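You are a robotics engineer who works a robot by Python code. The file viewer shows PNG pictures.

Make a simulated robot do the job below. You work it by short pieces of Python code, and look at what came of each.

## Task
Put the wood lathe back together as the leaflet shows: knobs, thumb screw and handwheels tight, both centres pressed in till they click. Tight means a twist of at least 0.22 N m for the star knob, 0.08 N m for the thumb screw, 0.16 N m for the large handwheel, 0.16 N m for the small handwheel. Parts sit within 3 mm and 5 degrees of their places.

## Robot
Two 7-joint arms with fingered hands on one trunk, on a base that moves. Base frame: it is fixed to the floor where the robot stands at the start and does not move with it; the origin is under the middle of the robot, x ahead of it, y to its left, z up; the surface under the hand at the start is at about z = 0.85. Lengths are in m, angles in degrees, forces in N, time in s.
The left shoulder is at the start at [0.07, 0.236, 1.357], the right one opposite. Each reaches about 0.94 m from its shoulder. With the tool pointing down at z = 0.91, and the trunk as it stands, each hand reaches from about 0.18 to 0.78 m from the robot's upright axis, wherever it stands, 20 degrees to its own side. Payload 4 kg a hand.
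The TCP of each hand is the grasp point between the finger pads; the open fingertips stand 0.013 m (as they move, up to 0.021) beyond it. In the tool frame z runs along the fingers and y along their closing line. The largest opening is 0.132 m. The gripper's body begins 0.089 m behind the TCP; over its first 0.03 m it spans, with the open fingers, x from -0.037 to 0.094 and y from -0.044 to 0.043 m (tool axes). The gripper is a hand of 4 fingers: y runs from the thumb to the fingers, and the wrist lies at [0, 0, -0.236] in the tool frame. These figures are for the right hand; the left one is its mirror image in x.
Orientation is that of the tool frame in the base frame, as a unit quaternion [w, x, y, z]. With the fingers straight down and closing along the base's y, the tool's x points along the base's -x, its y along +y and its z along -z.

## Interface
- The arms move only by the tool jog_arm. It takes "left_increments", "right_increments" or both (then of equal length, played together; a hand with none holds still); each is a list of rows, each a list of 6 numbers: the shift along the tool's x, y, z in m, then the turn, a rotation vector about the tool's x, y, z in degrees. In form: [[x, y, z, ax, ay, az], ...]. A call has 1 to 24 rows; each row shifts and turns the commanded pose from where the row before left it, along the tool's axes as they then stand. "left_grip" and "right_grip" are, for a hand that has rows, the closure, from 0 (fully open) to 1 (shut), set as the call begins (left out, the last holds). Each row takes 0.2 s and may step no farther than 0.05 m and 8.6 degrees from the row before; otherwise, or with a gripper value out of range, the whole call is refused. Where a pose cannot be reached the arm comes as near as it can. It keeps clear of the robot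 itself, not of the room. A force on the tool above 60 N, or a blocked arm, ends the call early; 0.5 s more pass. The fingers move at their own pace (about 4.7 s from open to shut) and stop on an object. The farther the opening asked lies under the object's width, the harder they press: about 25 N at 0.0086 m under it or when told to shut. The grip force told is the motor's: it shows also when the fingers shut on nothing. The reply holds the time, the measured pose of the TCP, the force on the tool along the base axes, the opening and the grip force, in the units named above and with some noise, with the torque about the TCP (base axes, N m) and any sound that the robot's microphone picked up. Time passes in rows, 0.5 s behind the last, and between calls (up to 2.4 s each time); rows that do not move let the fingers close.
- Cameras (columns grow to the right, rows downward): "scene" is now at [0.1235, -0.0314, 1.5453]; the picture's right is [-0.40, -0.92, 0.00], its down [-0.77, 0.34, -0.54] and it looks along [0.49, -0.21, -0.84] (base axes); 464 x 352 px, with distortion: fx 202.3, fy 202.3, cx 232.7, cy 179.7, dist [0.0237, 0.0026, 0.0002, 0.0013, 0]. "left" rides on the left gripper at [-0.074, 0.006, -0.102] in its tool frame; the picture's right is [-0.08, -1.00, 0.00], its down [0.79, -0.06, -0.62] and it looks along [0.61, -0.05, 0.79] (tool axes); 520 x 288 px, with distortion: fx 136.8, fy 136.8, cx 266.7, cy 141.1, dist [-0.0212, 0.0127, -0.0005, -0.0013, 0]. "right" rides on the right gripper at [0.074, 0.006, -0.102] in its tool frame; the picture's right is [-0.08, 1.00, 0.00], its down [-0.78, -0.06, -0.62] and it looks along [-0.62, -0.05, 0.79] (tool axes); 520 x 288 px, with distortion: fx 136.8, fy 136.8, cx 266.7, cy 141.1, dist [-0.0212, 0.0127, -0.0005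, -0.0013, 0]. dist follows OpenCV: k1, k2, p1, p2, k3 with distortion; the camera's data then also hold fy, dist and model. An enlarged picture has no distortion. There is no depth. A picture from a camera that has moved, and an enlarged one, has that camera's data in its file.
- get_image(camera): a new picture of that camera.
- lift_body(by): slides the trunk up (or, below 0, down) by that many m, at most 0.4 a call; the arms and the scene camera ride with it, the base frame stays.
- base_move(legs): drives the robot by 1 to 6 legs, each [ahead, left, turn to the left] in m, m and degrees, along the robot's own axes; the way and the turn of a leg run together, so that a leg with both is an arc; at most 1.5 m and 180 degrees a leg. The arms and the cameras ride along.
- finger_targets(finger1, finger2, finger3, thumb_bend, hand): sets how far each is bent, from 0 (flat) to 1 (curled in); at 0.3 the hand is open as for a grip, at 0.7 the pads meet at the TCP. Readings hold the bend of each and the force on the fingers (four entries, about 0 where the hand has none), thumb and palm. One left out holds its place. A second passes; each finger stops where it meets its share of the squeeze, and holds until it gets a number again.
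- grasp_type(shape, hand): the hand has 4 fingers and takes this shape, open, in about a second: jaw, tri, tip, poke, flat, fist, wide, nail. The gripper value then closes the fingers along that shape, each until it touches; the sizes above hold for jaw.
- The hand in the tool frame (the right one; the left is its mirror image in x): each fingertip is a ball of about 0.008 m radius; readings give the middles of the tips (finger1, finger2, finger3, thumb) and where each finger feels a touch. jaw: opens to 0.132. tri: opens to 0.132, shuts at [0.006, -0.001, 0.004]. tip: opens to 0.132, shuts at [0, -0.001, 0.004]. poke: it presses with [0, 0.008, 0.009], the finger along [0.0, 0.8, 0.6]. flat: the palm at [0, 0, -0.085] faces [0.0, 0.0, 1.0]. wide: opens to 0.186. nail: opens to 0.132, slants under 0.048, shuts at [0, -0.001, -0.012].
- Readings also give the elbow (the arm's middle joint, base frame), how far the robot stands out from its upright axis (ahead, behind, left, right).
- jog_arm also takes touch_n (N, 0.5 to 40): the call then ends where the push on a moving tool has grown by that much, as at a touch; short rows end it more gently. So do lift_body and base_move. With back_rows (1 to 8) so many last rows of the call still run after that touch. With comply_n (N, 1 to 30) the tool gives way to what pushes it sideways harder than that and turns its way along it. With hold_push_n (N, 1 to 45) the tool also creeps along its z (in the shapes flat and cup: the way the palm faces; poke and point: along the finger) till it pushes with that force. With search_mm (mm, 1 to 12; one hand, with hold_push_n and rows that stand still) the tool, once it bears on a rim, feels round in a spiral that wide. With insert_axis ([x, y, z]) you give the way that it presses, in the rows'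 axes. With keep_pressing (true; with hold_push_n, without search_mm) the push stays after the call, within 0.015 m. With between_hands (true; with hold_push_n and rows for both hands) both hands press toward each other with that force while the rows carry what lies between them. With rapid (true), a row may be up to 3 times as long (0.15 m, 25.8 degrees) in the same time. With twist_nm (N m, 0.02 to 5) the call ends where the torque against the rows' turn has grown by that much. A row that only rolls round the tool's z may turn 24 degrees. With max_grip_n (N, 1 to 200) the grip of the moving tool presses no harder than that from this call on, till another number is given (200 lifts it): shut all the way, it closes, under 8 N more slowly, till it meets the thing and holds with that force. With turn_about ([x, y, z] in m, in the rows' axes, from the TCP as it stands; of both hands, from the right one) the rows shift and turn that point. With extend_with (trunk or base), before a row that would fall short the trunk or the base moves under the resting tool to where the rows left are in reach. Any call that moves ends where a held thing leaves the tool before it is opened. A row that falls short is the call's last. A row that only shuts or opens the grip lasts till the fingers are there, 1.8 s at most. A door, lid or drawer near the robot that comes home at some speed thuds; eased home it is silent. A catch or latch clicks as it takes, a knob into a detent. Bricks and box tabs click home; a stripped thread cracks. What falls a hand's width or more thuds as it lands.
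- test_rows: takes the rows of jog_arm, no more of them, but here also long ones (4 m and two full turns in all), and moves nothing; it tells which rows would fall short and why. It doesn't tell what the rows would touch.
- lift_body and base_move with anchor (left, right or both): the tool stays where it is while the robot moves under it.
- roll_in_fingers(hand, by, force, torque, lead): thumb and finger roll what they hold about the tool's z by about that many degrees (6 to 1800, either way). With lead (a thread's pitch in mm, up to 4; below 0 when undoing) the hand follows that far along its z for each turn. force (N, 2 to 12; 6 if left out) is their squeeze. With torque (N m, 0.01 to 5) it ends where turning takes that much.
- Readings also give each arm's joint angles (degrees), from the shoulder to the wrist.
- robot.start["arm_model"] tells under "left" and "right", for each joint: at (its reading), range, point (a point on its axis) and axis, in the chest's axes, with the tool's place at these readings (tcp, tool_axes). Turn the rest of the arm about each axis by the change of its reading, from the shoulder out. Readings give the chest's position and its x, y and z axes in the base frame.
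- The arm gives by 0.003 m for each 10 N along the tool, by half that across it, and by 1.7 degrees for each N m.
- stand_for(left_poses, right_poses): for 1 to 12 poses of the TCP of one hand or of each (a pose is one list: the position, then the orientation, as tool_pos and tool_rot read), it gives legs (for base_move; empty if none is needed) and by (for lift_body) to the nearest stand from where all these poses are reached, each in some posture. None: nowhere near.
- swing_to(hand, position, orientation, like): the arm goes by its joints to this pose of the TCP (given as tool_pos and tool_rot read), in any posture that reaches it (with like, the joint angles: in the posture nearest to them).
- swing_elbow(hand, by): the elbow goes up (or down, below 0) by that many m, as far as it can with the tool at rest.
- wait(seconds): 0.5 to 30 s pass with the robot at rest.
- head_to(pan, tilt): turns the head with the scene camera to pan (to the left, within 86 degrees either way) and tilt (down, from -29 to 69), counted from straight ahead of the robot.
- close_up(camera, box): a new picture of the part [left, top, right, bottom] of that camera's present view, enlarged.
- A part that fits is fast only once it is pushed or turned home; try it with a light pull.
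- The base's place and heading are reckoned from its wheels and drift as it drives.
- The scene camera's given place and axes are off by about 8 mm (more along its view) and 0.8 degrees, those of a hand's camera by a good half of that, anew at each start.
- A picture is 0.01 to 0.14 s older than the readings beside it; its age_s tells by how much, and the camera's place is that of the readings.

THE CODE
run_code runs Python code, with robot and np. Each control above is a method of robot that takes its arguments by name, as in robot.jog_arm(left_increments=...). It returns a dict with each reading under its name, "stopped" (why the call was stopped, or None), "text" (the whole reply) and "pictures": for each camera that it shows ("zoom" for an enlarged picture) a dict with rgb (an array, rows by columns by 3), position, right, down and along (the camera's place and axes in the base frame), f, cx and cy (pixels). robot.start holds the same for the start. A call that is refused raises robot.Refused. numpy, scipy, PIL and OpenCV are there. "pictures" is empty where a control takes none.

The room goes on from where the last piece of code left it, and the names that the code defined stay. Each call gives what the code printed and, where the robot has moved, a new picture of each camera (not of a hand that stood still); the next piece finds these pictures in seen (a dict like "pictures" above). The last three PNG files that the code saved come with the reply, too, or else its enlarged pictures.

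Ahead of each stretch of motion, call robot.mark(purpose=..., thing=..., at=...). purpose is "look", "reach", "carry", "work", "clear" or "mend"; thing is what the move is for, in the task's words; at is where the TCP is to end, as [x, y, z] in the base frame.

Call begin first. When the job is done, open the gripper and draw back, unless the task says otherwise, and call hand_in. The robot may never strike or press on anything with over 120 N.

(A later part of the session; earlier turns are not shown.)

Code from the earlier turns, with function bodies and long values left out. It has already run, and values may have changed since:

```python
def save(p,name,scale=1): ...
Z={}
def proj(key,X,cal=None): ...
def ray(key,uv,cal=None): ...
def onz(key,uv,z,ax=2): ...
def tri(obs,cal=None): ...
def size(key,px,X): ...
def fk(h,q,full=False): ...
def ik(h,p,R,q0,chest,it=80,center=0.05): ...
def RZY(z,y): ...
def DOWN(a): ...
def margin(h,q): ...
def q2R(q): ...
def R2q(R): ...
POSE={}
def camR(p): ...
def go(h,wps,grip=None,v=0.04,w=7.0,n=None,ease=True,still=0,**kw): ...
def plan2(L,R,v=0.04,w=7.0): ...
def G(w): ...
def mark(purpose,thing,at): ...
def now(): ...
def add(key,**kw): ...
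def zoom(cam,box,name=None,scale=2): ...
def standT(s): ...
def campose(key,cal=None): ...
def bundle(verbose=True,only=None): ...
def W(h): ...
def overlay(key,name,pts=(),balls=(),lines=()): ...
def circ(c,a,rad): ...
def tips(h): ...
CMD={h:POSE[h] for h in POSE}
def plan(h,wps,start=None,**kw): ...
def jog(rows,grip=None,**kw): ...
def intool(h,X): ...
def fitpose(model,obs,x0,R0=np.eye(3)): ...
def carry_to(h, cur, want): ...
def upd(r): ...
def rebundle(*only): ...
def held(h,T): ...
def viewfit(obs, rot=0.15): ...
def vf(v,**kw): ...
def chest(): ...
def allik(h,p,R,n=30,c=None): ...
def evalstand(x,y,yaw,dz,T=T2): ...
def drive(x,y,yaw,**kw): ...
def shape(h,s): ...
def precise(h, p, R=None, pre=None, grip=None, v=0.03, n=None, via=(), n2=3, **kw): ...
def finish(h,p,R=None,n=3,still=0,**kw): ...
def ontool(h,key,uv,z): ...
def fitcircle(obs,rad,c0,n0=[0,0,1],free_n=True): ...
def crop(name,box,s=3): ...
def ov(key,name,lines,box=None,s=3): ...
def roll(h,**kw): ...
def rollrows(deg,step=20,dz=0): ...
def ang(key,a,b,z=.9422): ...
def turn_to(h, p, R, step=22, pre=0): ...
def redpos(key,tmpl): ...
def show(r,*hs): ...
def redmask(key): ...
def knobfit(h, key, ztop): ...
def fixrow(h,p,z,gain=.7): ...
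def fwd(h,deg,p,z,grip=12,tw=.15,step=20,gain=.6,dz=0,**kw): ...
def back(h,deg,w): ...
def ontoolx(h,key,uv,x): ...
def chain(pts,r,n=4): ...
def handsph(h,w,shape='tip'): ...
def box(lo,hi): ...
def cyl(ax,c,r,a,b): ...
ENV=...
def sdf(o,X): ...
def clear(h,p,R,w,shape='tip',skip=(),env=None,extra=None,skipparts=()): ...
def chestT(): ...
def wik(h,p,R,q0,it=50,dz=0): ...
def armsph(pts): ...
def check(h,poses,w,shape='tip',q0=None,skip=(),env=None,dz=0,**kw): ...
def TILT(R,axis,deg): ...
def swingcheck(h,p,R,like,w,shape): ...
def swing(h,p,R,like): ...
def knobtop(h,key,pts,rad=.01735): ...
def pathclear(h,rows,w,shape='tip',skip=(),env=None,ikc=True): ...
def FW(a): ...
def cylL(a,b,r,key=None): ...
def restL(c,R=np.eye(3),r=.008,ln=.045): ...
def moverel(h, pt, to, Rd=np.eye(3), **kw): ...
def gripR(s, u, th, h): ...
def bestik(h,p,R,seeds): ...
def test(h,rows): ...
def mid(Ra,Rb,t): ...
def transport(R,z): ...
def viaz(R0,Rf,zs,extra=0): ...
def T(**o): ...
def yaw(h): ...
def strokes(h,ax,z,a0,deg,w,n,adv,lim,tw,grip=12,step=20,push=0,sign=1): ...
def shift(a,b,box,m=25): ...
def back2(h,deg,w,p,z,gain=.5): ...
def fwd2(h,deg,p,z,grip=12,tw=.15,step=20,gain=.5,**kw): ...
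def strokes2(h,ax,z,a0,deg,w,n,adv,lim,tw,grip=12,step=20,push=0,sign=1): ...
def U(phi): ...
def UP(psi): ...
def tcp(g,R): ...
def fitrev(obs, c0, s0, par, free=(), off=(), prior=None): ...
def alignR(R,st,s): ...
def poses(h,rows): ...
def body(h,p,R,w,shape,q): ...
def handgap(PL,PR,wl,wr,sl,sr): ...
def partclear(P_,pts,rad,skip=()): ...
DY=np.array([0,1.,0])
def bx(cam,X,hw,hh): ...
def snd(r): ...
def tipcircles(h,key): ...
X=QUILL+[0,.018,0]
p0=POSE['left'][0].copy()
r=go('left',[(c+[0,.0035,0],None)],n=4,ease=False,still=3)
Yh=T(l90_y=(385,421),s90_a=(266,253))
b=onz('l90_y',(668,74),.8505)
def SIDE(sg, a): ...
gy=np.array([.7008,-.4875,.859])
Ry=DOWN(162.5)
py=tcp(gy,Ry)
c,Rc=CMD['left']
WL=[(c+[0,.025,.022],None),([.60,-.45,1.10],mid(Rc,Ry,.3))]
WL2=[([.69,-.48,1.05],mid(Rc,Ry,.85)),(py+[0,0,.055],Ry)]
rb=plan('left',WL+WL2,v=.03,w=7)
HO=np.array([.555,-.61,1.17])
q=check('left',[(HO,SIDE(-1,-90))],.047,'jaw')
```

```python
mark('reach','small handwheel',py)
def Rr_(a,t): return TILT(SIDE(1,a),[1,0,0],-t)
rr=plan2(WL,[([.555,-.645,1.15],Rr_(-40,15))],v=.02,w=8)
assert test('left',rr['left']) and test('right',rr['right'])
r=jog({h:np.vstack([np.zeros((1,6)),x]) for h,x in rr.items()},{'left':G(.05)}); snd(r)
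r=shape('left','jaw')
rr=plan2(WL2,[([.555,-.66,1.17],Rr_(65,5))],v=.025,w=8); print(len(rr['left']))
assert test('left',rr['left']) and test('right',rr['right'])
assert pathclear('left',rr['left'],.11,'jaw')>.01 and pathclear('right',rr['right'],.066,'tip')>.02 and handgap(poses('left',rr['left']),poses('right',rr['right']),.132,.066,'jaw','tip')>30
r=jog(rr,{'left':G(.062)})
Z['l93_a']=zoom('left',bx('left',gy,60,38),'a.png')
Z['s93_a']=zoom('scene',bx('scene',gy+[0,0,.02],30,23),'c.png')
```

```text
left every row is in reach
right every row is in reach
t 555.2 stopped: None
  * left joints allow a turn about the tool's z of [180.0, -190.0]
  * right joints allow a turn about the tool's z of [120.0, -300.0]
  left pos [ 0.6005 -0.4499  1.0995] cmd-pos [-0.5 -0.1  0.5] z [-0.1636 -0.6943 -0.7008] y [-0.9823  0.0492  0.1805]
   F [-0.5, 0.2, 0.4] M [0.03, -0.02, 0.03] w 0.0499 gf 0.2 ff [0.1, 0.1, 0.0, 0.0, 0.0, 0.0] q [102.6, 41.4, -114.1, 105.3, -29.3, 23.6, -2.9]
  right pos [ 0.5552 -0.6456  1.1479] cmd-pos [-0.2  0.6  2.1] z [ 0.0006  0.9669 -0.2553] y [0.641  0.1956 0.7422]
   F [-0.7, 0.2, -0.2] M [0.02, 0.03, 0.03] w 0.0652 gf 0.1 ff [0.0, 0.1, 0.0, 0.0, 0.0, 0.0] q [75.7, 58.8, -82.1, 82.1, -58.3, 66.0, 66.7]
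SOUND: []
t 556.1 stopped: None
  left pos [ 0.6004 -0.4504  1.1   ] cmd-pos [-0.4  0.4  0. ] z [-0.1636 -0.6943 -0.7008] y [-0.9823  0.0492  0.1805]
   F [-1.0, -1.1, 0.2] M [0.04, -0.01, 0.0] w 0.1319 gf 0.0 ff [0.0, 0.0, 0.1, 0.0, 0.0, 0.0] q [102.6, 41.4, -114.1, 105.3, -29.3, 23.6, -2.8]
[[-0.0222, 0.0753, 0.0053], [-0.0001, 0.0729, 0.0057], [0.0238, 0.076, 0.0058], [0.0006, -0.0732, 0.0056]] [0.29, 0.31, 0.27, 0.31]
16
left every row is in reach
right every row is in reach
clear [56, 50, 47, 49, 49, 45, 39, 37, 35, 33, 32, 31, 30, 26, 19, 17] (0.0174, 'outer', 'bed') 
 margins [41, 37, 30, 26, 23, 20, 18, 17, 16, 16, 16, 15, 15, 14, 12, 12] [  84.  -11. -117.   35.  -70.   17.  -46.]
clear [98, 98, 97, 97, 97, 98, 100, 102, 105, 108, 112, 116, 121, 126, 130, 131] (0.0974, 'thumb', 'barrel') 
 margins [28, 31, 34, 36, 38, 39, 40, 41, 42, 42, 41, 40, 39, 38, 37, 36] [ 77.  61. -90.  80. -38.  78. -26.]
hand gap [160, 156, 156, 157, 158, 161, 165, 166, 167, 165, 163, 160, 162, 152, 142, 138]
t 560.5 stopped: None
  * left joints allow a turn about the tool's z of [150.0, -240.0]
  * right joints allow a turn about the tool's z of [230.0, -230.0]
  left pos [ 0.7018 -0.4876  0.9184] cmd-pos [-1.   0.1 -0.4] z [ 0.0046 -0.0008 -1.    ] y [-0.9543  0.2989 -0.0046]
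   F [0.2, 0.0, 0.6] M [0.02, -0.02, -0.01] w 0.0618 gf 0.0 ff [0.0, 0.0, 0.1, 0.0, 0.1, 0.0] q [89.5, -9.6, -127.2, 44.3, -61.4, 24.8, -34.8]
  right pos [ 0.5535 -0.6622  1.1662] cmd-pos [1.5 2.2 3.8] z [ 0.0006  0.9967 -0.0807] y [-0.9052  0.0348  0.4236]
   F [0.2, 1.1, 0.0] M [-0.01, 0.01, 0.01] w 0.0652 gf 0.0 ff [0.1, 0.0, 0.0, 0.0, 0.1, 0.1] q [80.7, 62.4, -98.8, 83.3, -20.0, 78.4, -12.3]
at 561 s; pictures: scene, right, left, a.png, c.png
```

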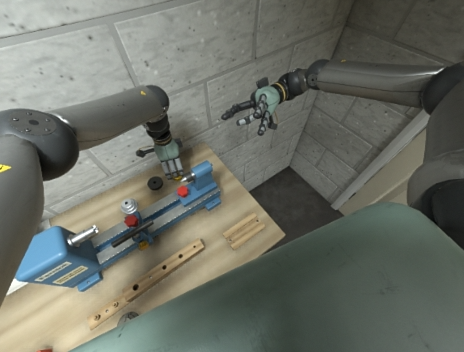

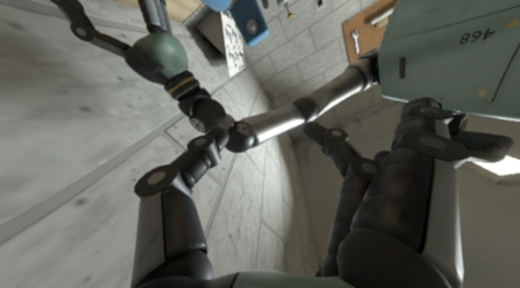

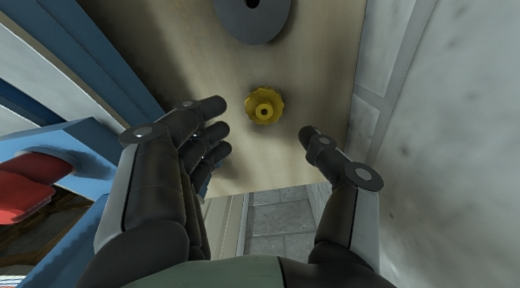

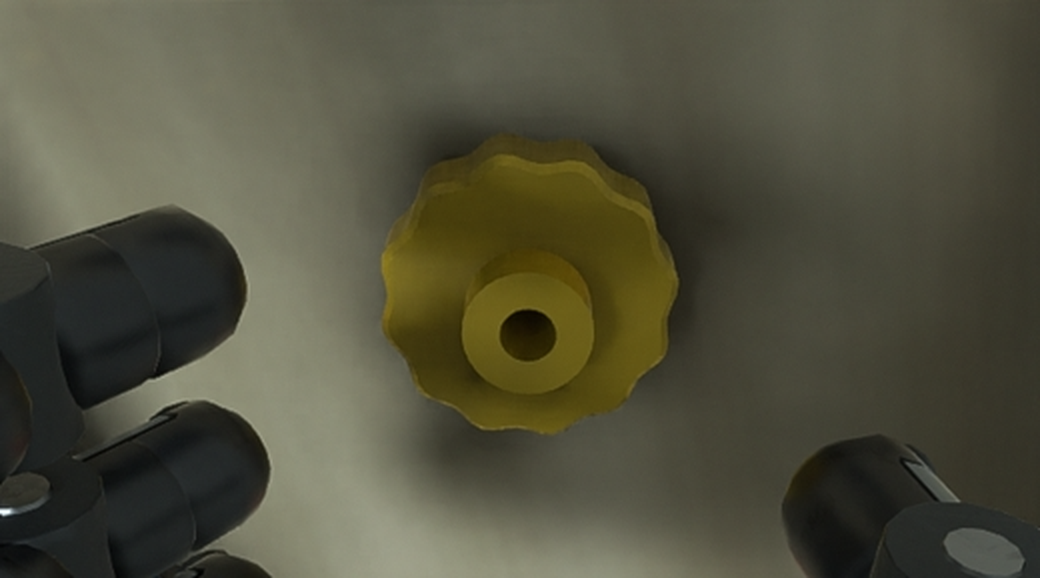

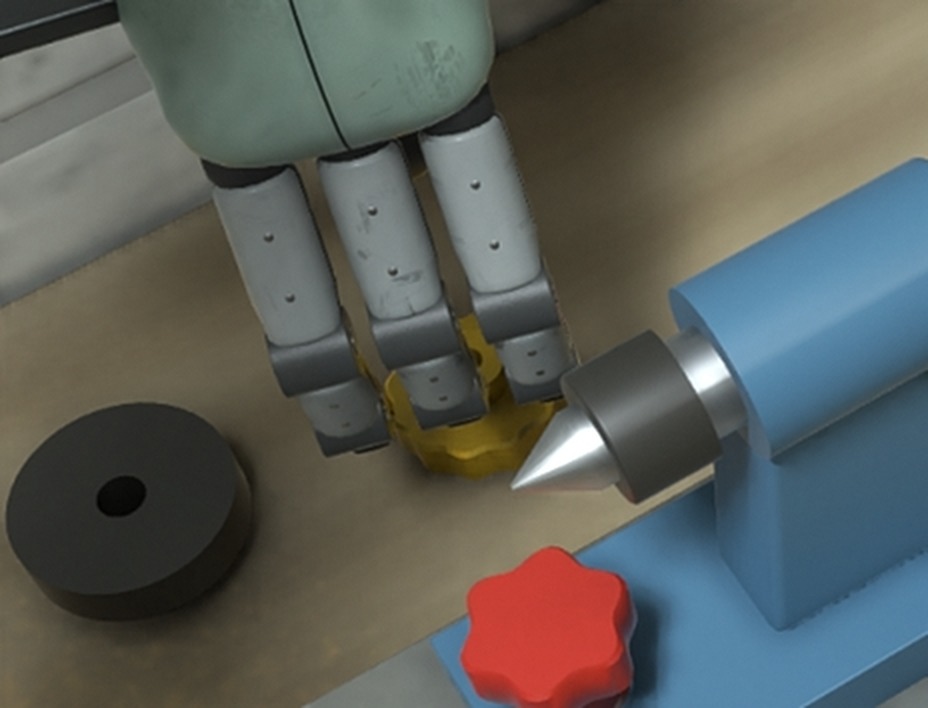

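```python
a=onz('l93_a',(528,335),.8728); b=onz('l93_a',(531,298),.8622); print(a,b); T(l93_a=(528,335),l90_y=(385,421))
gy=np.r_[(a[:2]+b[:2])/2,.859]; py=tcp(gy,Ry)
r=finish('left',py+[0,0,.010],n=4)
Z['l94_a']=zoom('left',bx('left',gy,70,44),None); ov('l94_a','a.png',tipcircles('left','l94_a')+[circ(np.r_[gy[:2],.8728],[0,0,1],.01),circ(np.r_[gy[:2],.8622],[0,0,1],.0235)],s=1)
print(intool('left',gy))
```

```text
[ 0.7018 -0.4874  0.8728] [ 0.7025 -0.4864  0.8622]
[ 0.7013 -0.4889  0.8709] [array([-1.,  4.]), array([ 7.8, -3.1])]
t 562.0 stopped: None
  * left joints allow a turn about the tool's z of [150.0, -230.0]
  left pos [ 0.7031 -0.4876  0.8732] cmd-pos [-1.9  0.8 -0.7] z [ 0.0034 -0.0012 -1.    ] y [-0.9542  0.2992 -0.0036]
   F [0.2, -0.9, 0.9] M [-0.01, 0.0, -0.01] w 0.0618 gf 0.1 ff [0.0, 0.0, 0.0, 0.0, 0.0, 0.0] q [83.3, -13.3, -131.8, 35.2, -58.2, 27.0, -36.5]
[-0.0004  0.0012  0.0142]
at 562 s; pictures: scene, left, a.png
```

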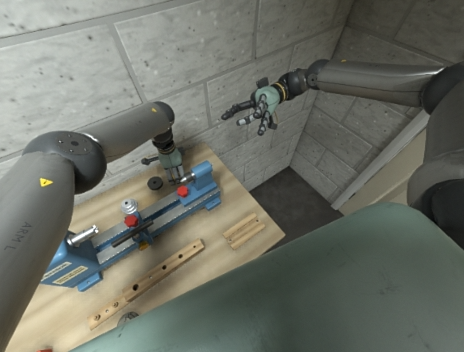

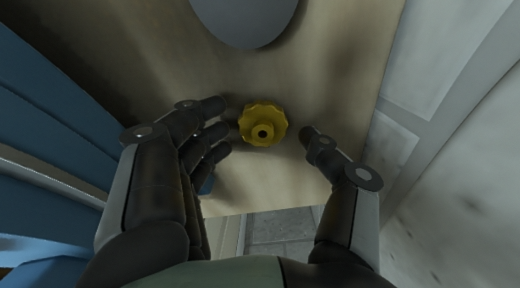

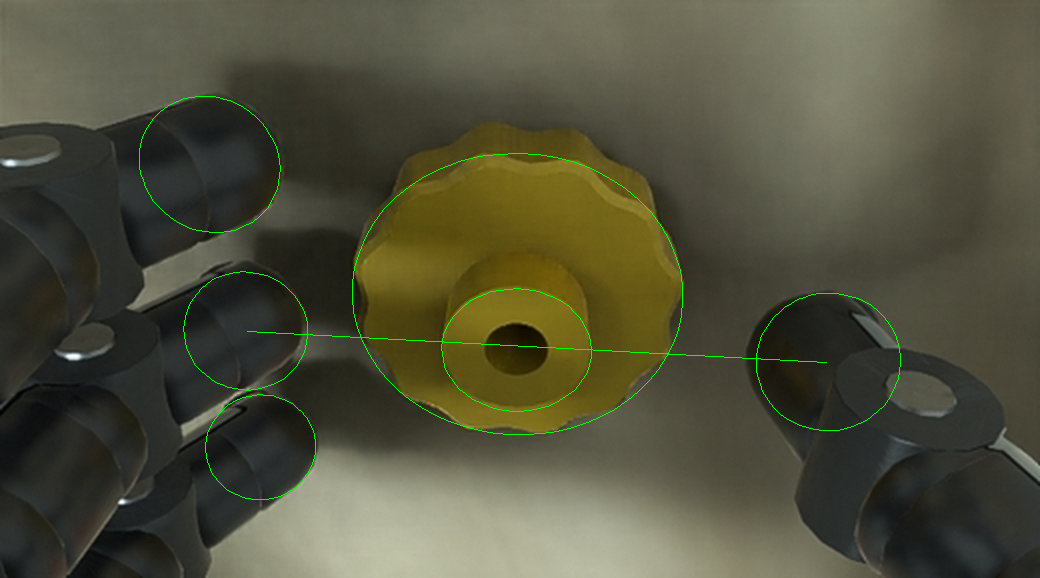

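```python
c,Rc=CMD['left']
r=go('left',[(c+[-.0005,0,-.014],None)],n=7,ease=False,touch_n=2)
if r['stopped']:
    r=jog({'left':np.array([[0,0,-.0006,0,0,0],[0]*6,[0]*6,[0]*6,[0]*6,[0]*6])},{'left':1.0},max_grip_n=14)
    print(r['left_fingertips'])
Z['l95_a']=zoom('left',[195,88,335,176],'a.png')
Z['s95_a']=zoom('scene',bx('scene',gy+[0,0,.01],22,17),'c.png')
```

```text
t 563.6 stopped: stopped in row 6 (left hand): the force on the tool changed by as much as was asked; the commanded pose now lies on the row's line, as far along as the tool got
  * left joints allow a turn about the tool's z of [150.0, -220.0]
  * stopped in row 6 (left hand) the force on the tool changed by as much as was asked; the commanded pose now lies on the row's line, as far along as the tool got
  left pos [ 0.7021 -0.4873  0.8646] cmd-pos [0. 0. 0.] z [ 0.004   0.0001 -1.    ] y [-0.9539  0.3    -0.0038]
   F [-1.1, 0.2, 0.3] M [0.01, 0.03, 0.0] w 0.0621 gf 0.1 ff [0.0, 0.0, 0.0, 0.0, 0.0, 0.0] q [82.3, -13.8, -132.5, 34.0, -57.6, 27.2, -36.6]
t 566.8 stopped: None
  * left_mean force [0.04, -0.09, 0.07]
  * left_touch [[-0.0177, 0.0104, 0.005], [0.0, 0.0213, 0.0046], [0.019, 0.0115, 0.0054], [0.0013, -0.0252, 0.0032]]
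  * left joints allow a turn about the tool's z of [150.0, -220.0]
  left pos [ 0.7021 -0.4873  0.8649] cmd-pos [-0.1  0.1  0.3] z [ 0.0046 -0.0004 -1.    ] y [-0.954   0.2998 -0.0045]
   F [-0.2, -0.7, 0.8] M [0.01, -0.01, -0.01] w 0.0359 gf 9.6 ff [2.2, 2.4, 3.4, 0.1, 8.4, 0.0] q [82.3, -13.8, -132.5, 34.0, -57.6, 27.2, -36.6]
[[-0.0223, 0.0152, 0.0046], [-0.0003, 0.0277, 0.0051], [0.0226, 0.0155, 0.0052], [0.0002, -0.0324, 0.0033]]
at 567 s; pictures: scene, left, a.png, c.png
```

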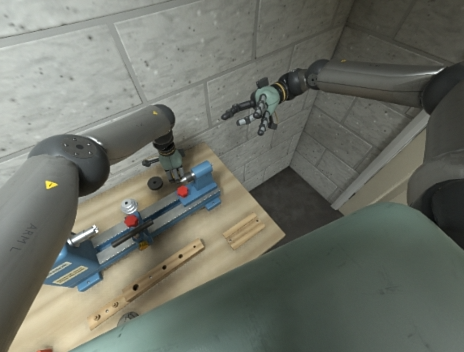

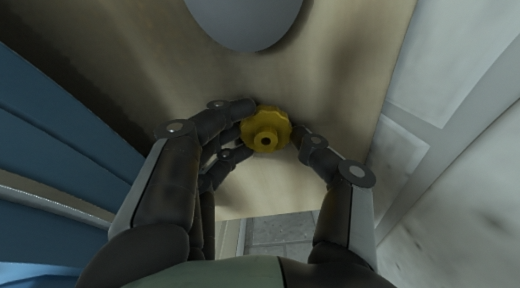

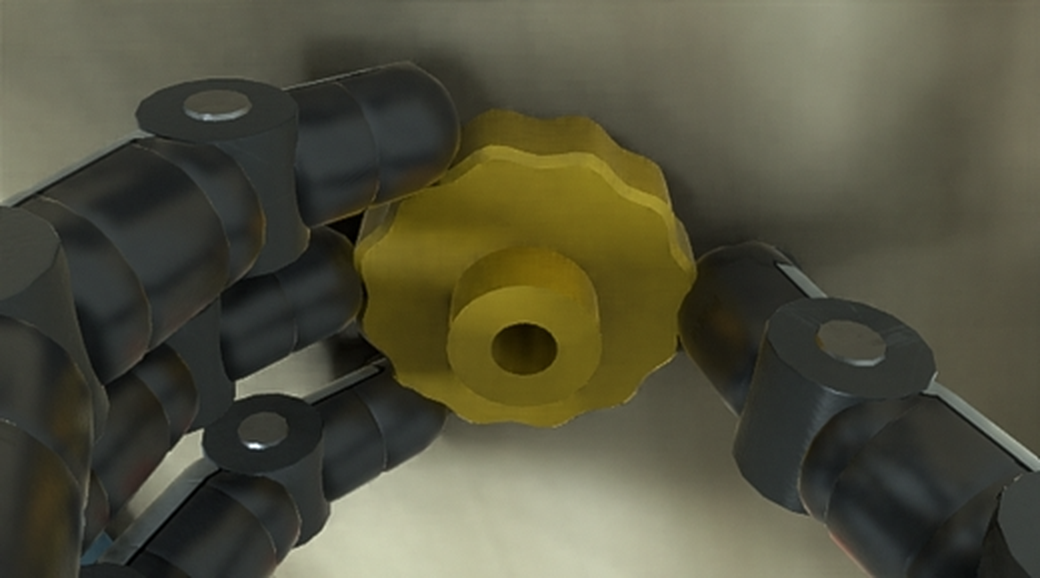

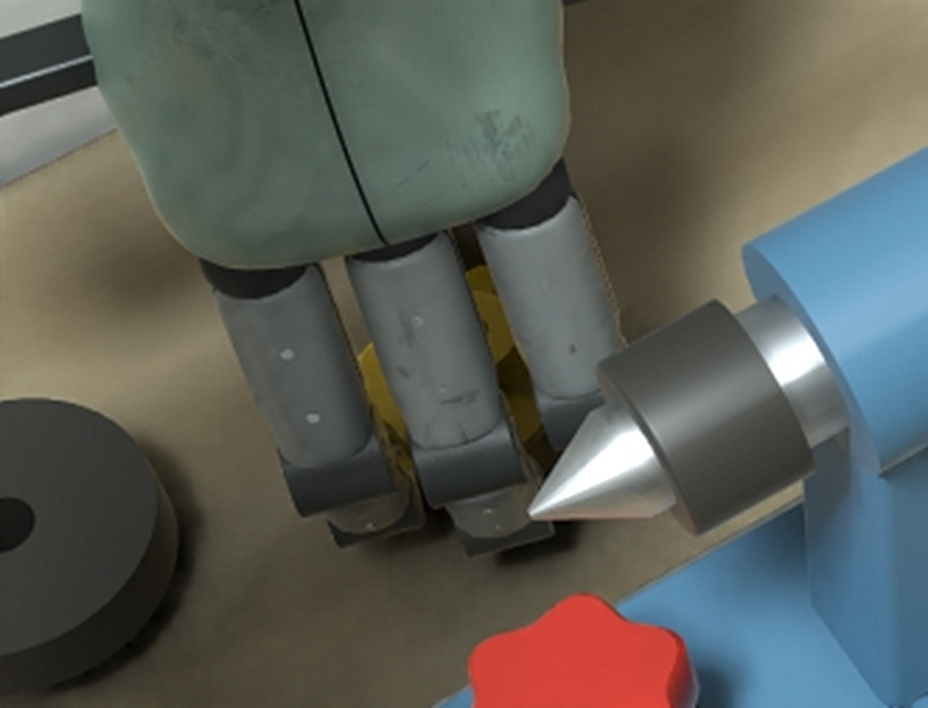

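```python
ENV.pop('yellow',None)
mark('carry','small handwheel',HO)
yc=intool('left',onz('l95_a',(524,349),.8728)); print('hub top in tool',yc)
c,Rc=CMD['left']
r=go('left',[(c+[0,0,.05],None)],n=6)
Z['l96_a']=zoom('left',[195,88,335,176],'a.png')
RL=SIDE(-1,-90)
WL=[([.685,-.49,1.04],mid(Rc,RL,.15)),([.63,-.53,1.15],mid(Rc,RL,.6)),(HO,RL)]
rr=plan2(WL,[(HO+[.0035,-.05,0.003],SIDE(1,180))],v=.025,w=6.5); print(len(rr['left']))
test('left',rr['left']); test('right',rr['right'])
pathclear('left',rr['left'],.047,'jaw'); pathclear('right',rr['right'],.066,'tip'); handgap(poses('left',rr['left']),poses('right',rr['right']),.047,.066,'jaw','tip')
```

```text
hub top in tool [ 0.     -0.0017 -0.0079]
t 568.4 stopped: None
  * left_touch [[-0.0176, 0.0113, 0.0053], [0.0008, 0.0213, 0.0048], [0.0191, 0.0116, 0.0049], [0.0009, -0.0251, 0.0034]]
  * left joints allow a turn about the tool's z of [150.0, -240.0]
  left pos [ 0.7026 -0.4866  0.9154] cmd-pos [-0.5 -0.7 -0.2] z [ 0.0043  0.0001 -1.    ] y [-0.9544  0.2985 -0.004 ]
   F [0.7, 0.4, 0.2] M [0.02, 0.03, 0.01] w 0.0359 gf 9.9 ff [2.2, 2.5, 3.4, 0.0, 8.4, 0.0] q [89.1, -9.6, -126.9, 44.0, -61.5, 24.5, -35.2]
21
left every row is in reach
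right every row is in reach
clear [43, 46, 48, 50, 54, 57, 59, 65, 72, 76, 77, 79, 81, 81, 82, 83, 79, 59, 43, 30, 27] (0.0274, 'cam', 'barrel') 
 margins [13, 15, 14, 15, 16, 17, 19, 22, 25, 28, 31, 34, 38, 42, 41, 39, 38, 37, 36, 36, 37] [ 49.  32. -69. 107. -12.   7. -33.]
clear [132, 135, 138, 142, 141, 134, 127, 121, 115, 109, 103, 99, 94, 90, 87, 85, 84, 84, 85, 87, 86] (0.0841, 'idle', 'tstud') 
 margins [36, 36, 36, 36, 36, 37, 37, 37, 36, 36, 36, 36, 36, 35, 35, 34, 34, 34, 33, 33, 33] [  77.   61.  -99.   81.    0.   82. -112.]
hand gap [139, 152, 161, 162, 159, 157, 160, 166, 157, 143, 130, 117, 106, 97, 87, 76, 65, 54, 42, 36, 35]
at 568 s; pictures: scene, left, a.png
```

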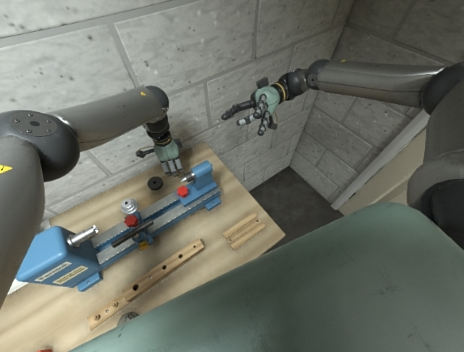

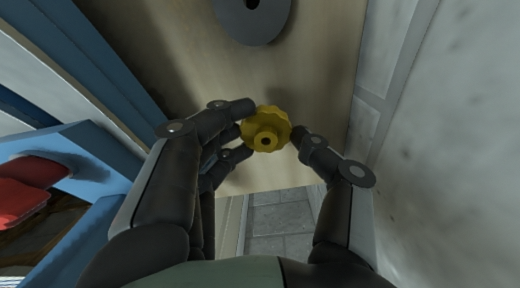

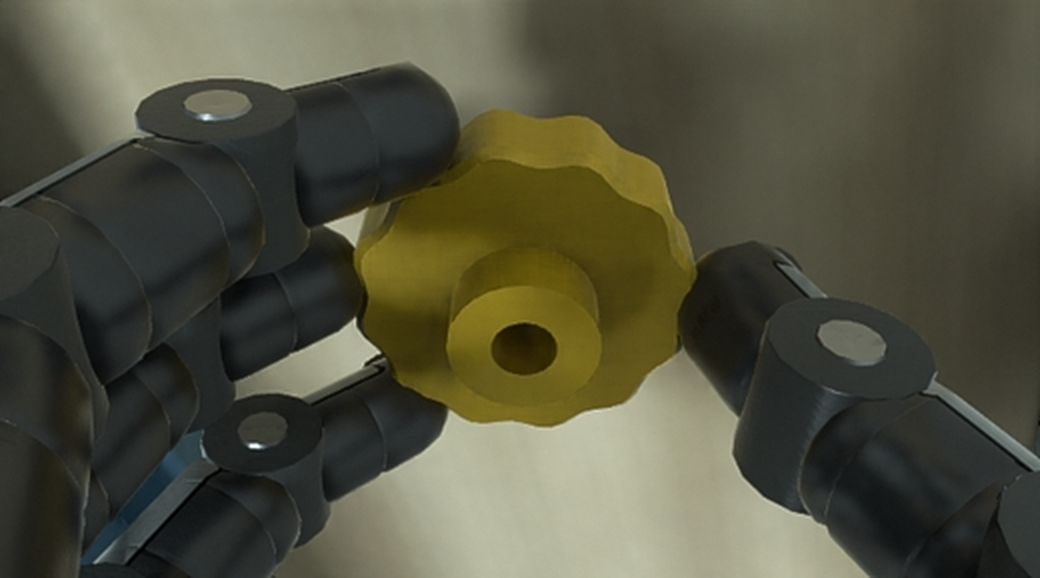

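```python
r=jog(rr)
Z['l97_a']=zoom('left',[195,88,335,176],'a.png')
Z['r97_a']=zoom('right',[205,80,325,160],'b.png')
Z['s97_a']=zoom('scene',bx('scene',HO-[0,.025,0],30,23),'c.png')
```

```text
t 573.7 stopped: None
  * left_touch [[-0.0182, 0.011, 0.0054], [0.0001, 0.0211, 0.0049], [0.0193, 0.0122, 0.0046], [0.0016, -0.0239, 0.0033]]
  * left joints allow a turn about the tool's z of [170.0, -230.0]
  * right joints allow a turn about the tool's z of [350.0, -120.0]
  left pos [ 0.555  -0.609   1.1693] cmd-pos [-0.  -1.   0.7] z [-0.0038 -1.      0.0059] y [-1.      0.0038 -0.0002]
   F [-1.0, 0.1, -1.0] M [-0.01, -0.02, 0.0] w 0.0357 gf 10.0 ff [2.0, 3.1, 3.3, 0.0, 8.5, 0.1] q [60.8, 35.1, -86.0, 107.8, 2.5, 7.3, -26.9]
  right pos [ 0.5575 -0.6609  1.1696] cmd-pos [1.  0.9 3.4] z [0.0041 1.     0.0021] y [-0.0029  0.0021 -1.    ]
   F [0.5, -0.3, -0.2] M [0.0, -0.02, 0.02] w 0.0652 gf 0.0 ff [0.1, 0.0, 0.0, 0.1, 0.0, 0.0] q [79.6, 60.0, -110.2, 79.9, 29.2, 80.9, -90.6]
at 574 s; pictures: scene, right, left, a.png, b.png, c.png
```

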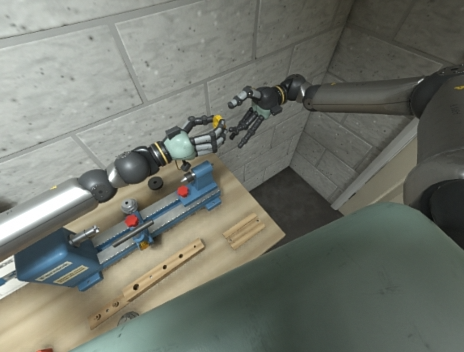

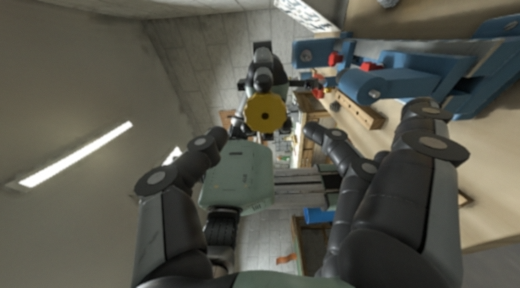

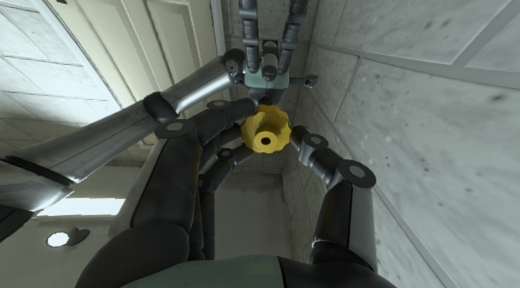

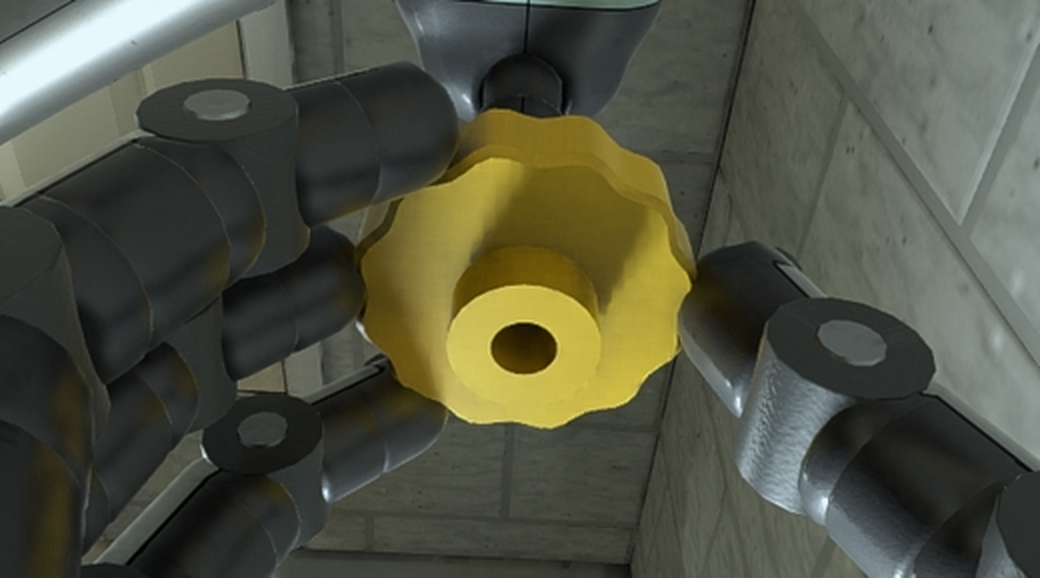

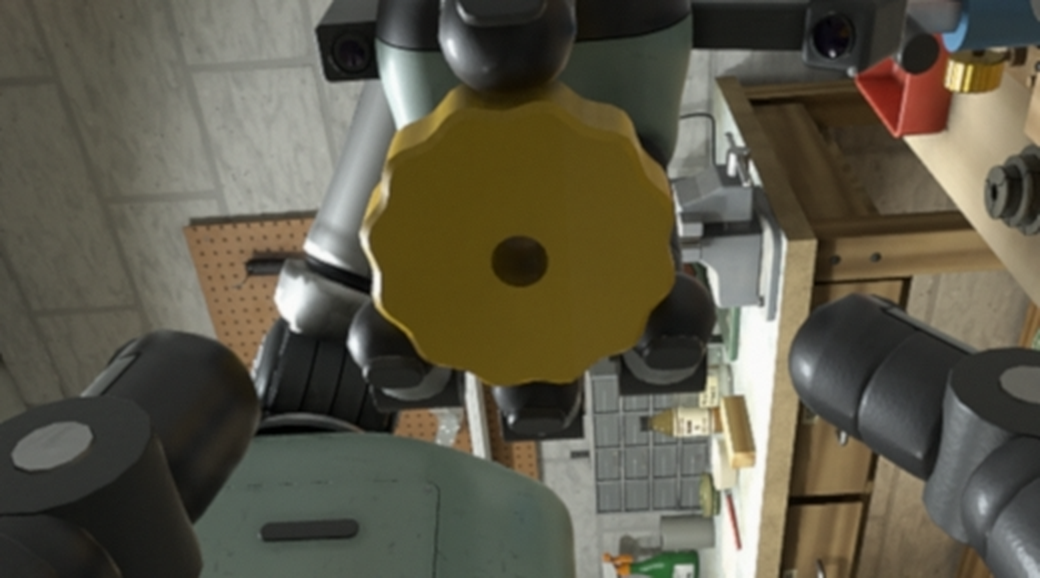

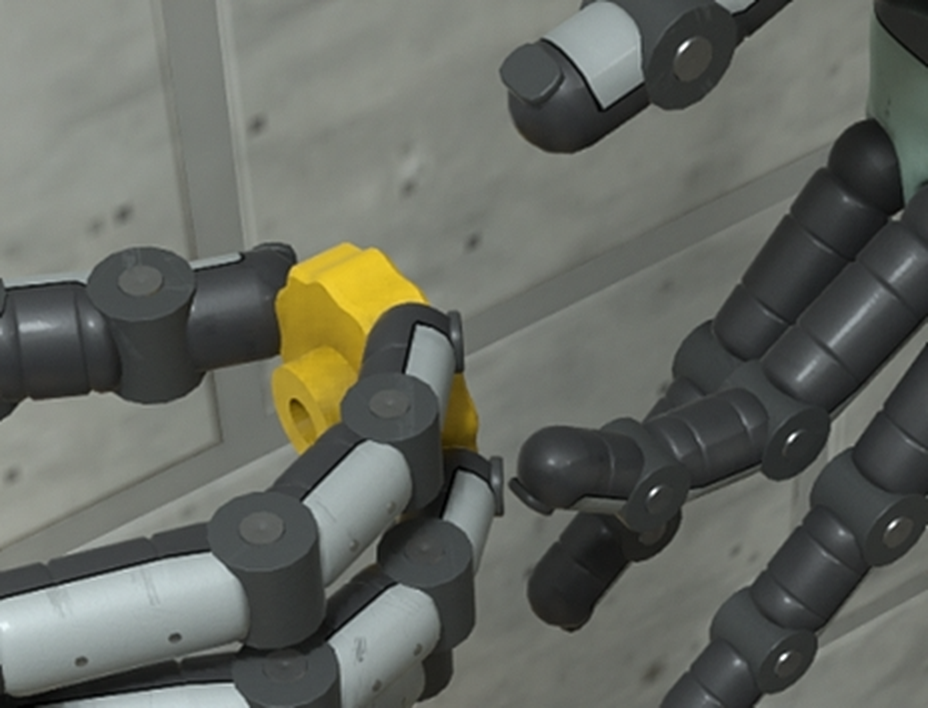

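```python
p,R=POSE['left']; fL=p+R@[0,-.0017,.0147]; hL=p+R@yc; print('left says',fL,hL)
print('right ray on that plane',onz('r97_a',(520,261),fL[1],ax=1))
lob=[(363,238),(388,166),(465,110),(555,106),(632,140),(673,207),(672,285),(632,345),(570,380),(497,385),(425,360),(377,305)]
cw,nw=fitcircle({'r97_a':lob},.0236,fL,[0,1,0],free_n=False)
T(l97_a=(524,349),s97_a=(299,415))
# fingertips of both hands as the scene camera sees them
ov('s97_a','a.png',tipcircles('left','s97_a')+tipcircles('right','s97_a')+[circ(hL,DY,.01),circ(fL,DY,.0236)],s=1)
ov('r97_a','b.png',tipcircles('left','r97_a')+tipcircles('right','r97_a')+[circ(fL,DY,.004),circ(fL,DY,.0236)],s=1)
```

```text
left says [ 0.5567 -0.6237  1.1694] [ 0.5568 -0.6011  1.1693]
right ray on that plane [ 0.5574 -0.6237  1.1703]
circle [ 0.5571 -0.6222  1.1703] [0.0002 1.     0.0007] res [-0.1  -0.11 -0.08 -0.2   0.36  0.06 -0.01 -0.17 -0.1  -0.14  0.34  0.11]
[ 0.5575 -0.6016  1.1705] [array([5.1, 5. ]), array([4.2, 3.3])]
at 574 s; pictures: a.png, b.png
```

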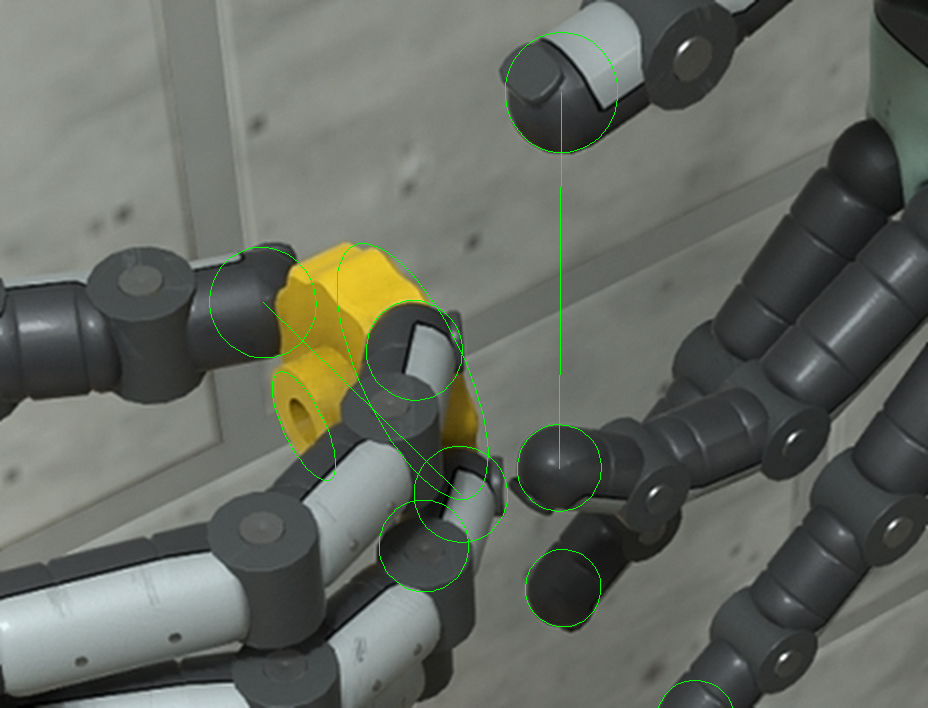

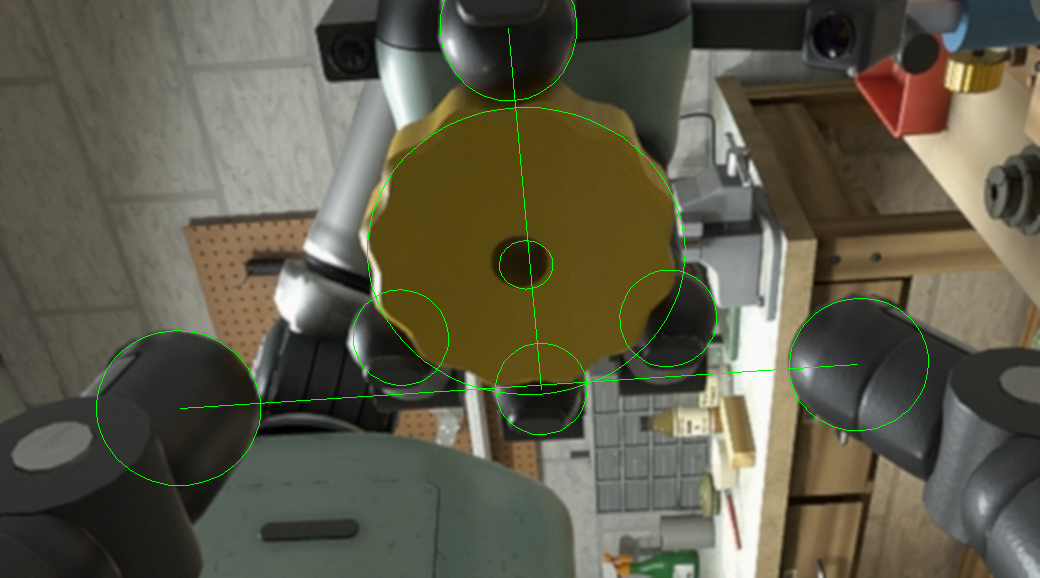

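```python
ph=np.array([.5580,-.6213,1.1700]); mark('reach','small handwheel',ph)
e=CMD['right'][0]-POSE['right'][0]
rows=plan('right',[(ph+e,None)],n=6,ease=False); assert test('right',rows)
r=jog({'right':rows},touch_n=3)
Z['l98_a']=zoom('left',[195,78,335,176],'a.png')
Z['r98_a']=zoom('right',[205,90,325,170],None); ov('r98_a','b.png',tipcircles('right','r98_a'),s=1)
Z['s98_a']=zoom('scene',bx('scene',HO-[0,.01,0],26,20),'c.png')
```

```text
right every row is in reach
t 575.7 stopped: None
  * right joints allow a turn about the tool's z of [340.0, -110.0]
  right pos [ 0.5584 -0.6197  1.1705] cmd-pos [ 0.6 -0.7  2.9] z [0.0028 1.     0.0042] y [-0.0029  0.0042 -1.    ]
   F [0.3, 0.3, 0.2] M [0.02, -0.04, -0.02] w 0.0652 gf 0.1 ff [0.1, 0.0, 0.1, 0.0, 0.1, 0.0] q [83.6, 58.7, -115.6, 85.5, 28.2, 74.4, -93.2]
at 576 s; pictures: scene, right, a.png, b.png, c.png
```

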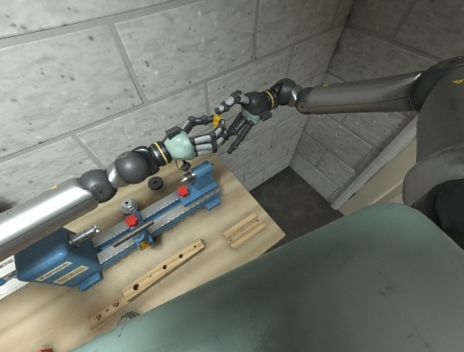

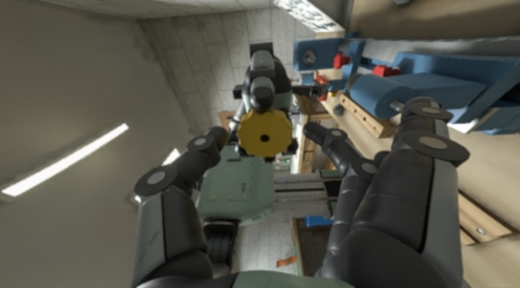

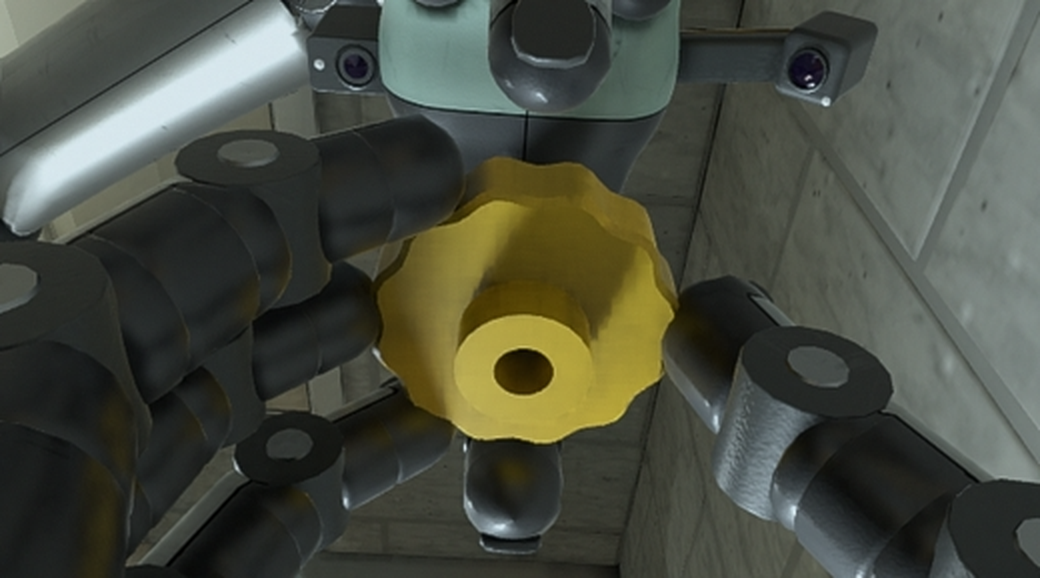

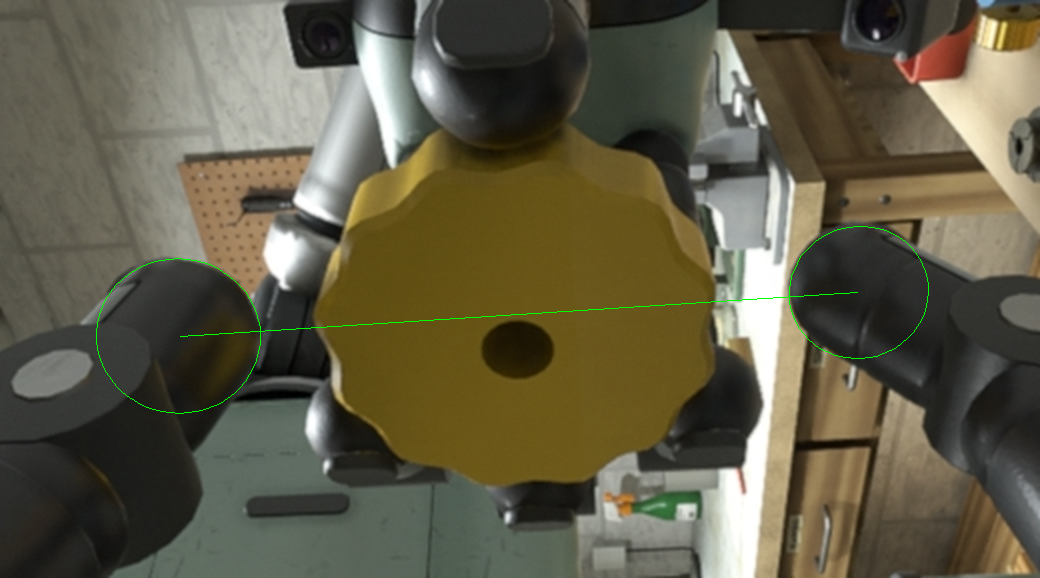

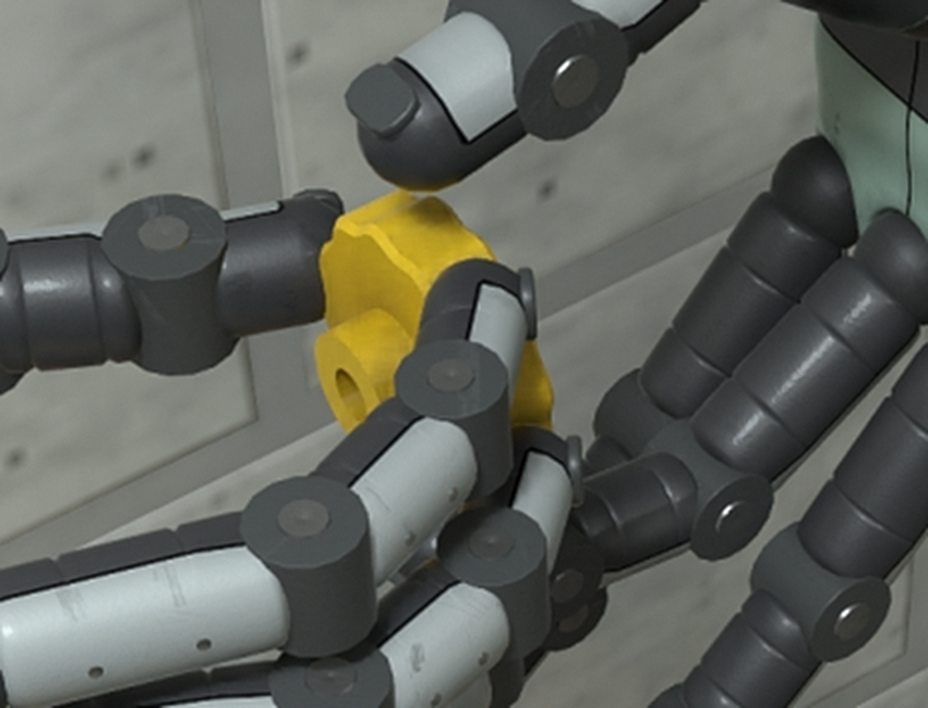

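```python
r=jog({'right':np.array([[0,0,-.0012,0,0,0]]+[[0]*6]*6)},{'right':1.0},max_grip_n=14)
print(r['right_fingertips'],r['left_touch'],r['left_wrist_force'],r['left_finger forces'])
Z['l99_a']=zoom('left',[195,78,335,176],'a.png')
Z['r99_a']=zoom('right',[205,90,325,170],None); ov('r99_a','b.png',tipcircles('right','r99_a'),s=1)
Z['s99_a']=zoom('scene',bx('scene',HO-[0,.01,0],26,20),'c.png')
```

```text
t 577.5 stopped: None
  * right_mean force [0.18, -0.04, -0.03]
  * right_touch [None, [-0.0012, 0.0228, 0.0052], None, [-0.0027, -0.0242, 0.003]]
  * right joints allow a turn about the tool's z of [340.0, -110.0]
  right pos [ 0.558  -0.6238  1.1695] cmd-pos [1.  2.2 3.9] z [0.0046 1.     0.0022] y [-0.0022  0.0022 -1.    ]
   F [0.4, 1.1, 0.4] M [0.01, 0.01, -0.01] w 0.0408 gf 14.2 ff [0.1, 12.6, 0.0, 0.0, 12.4, 0.0] q [83.4, 58.7, -115.3, 85.1, 28.3, 74.7, -93.0]
[[0.023, 0.0928, -0.0052], [-0.0002, 0.0275, 0.0047], [-0.0227, 0.0932, -0.0044], [0.0002, -0.0318, 0.0033]] [[-0.0182, 0.0103, 0.0048], [0.0, 0.0222, 0.0037], [0.0188, 0.0122, 0.0054], [0.0011, -0.026, 0.0016]] [-0.5, -0.8, -0.3] [2.1, 3.2, 3.4, 0.1, 8.3, 0.0]
at 577 s; pictures: scene, right, a.png, b.png, c.png
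```

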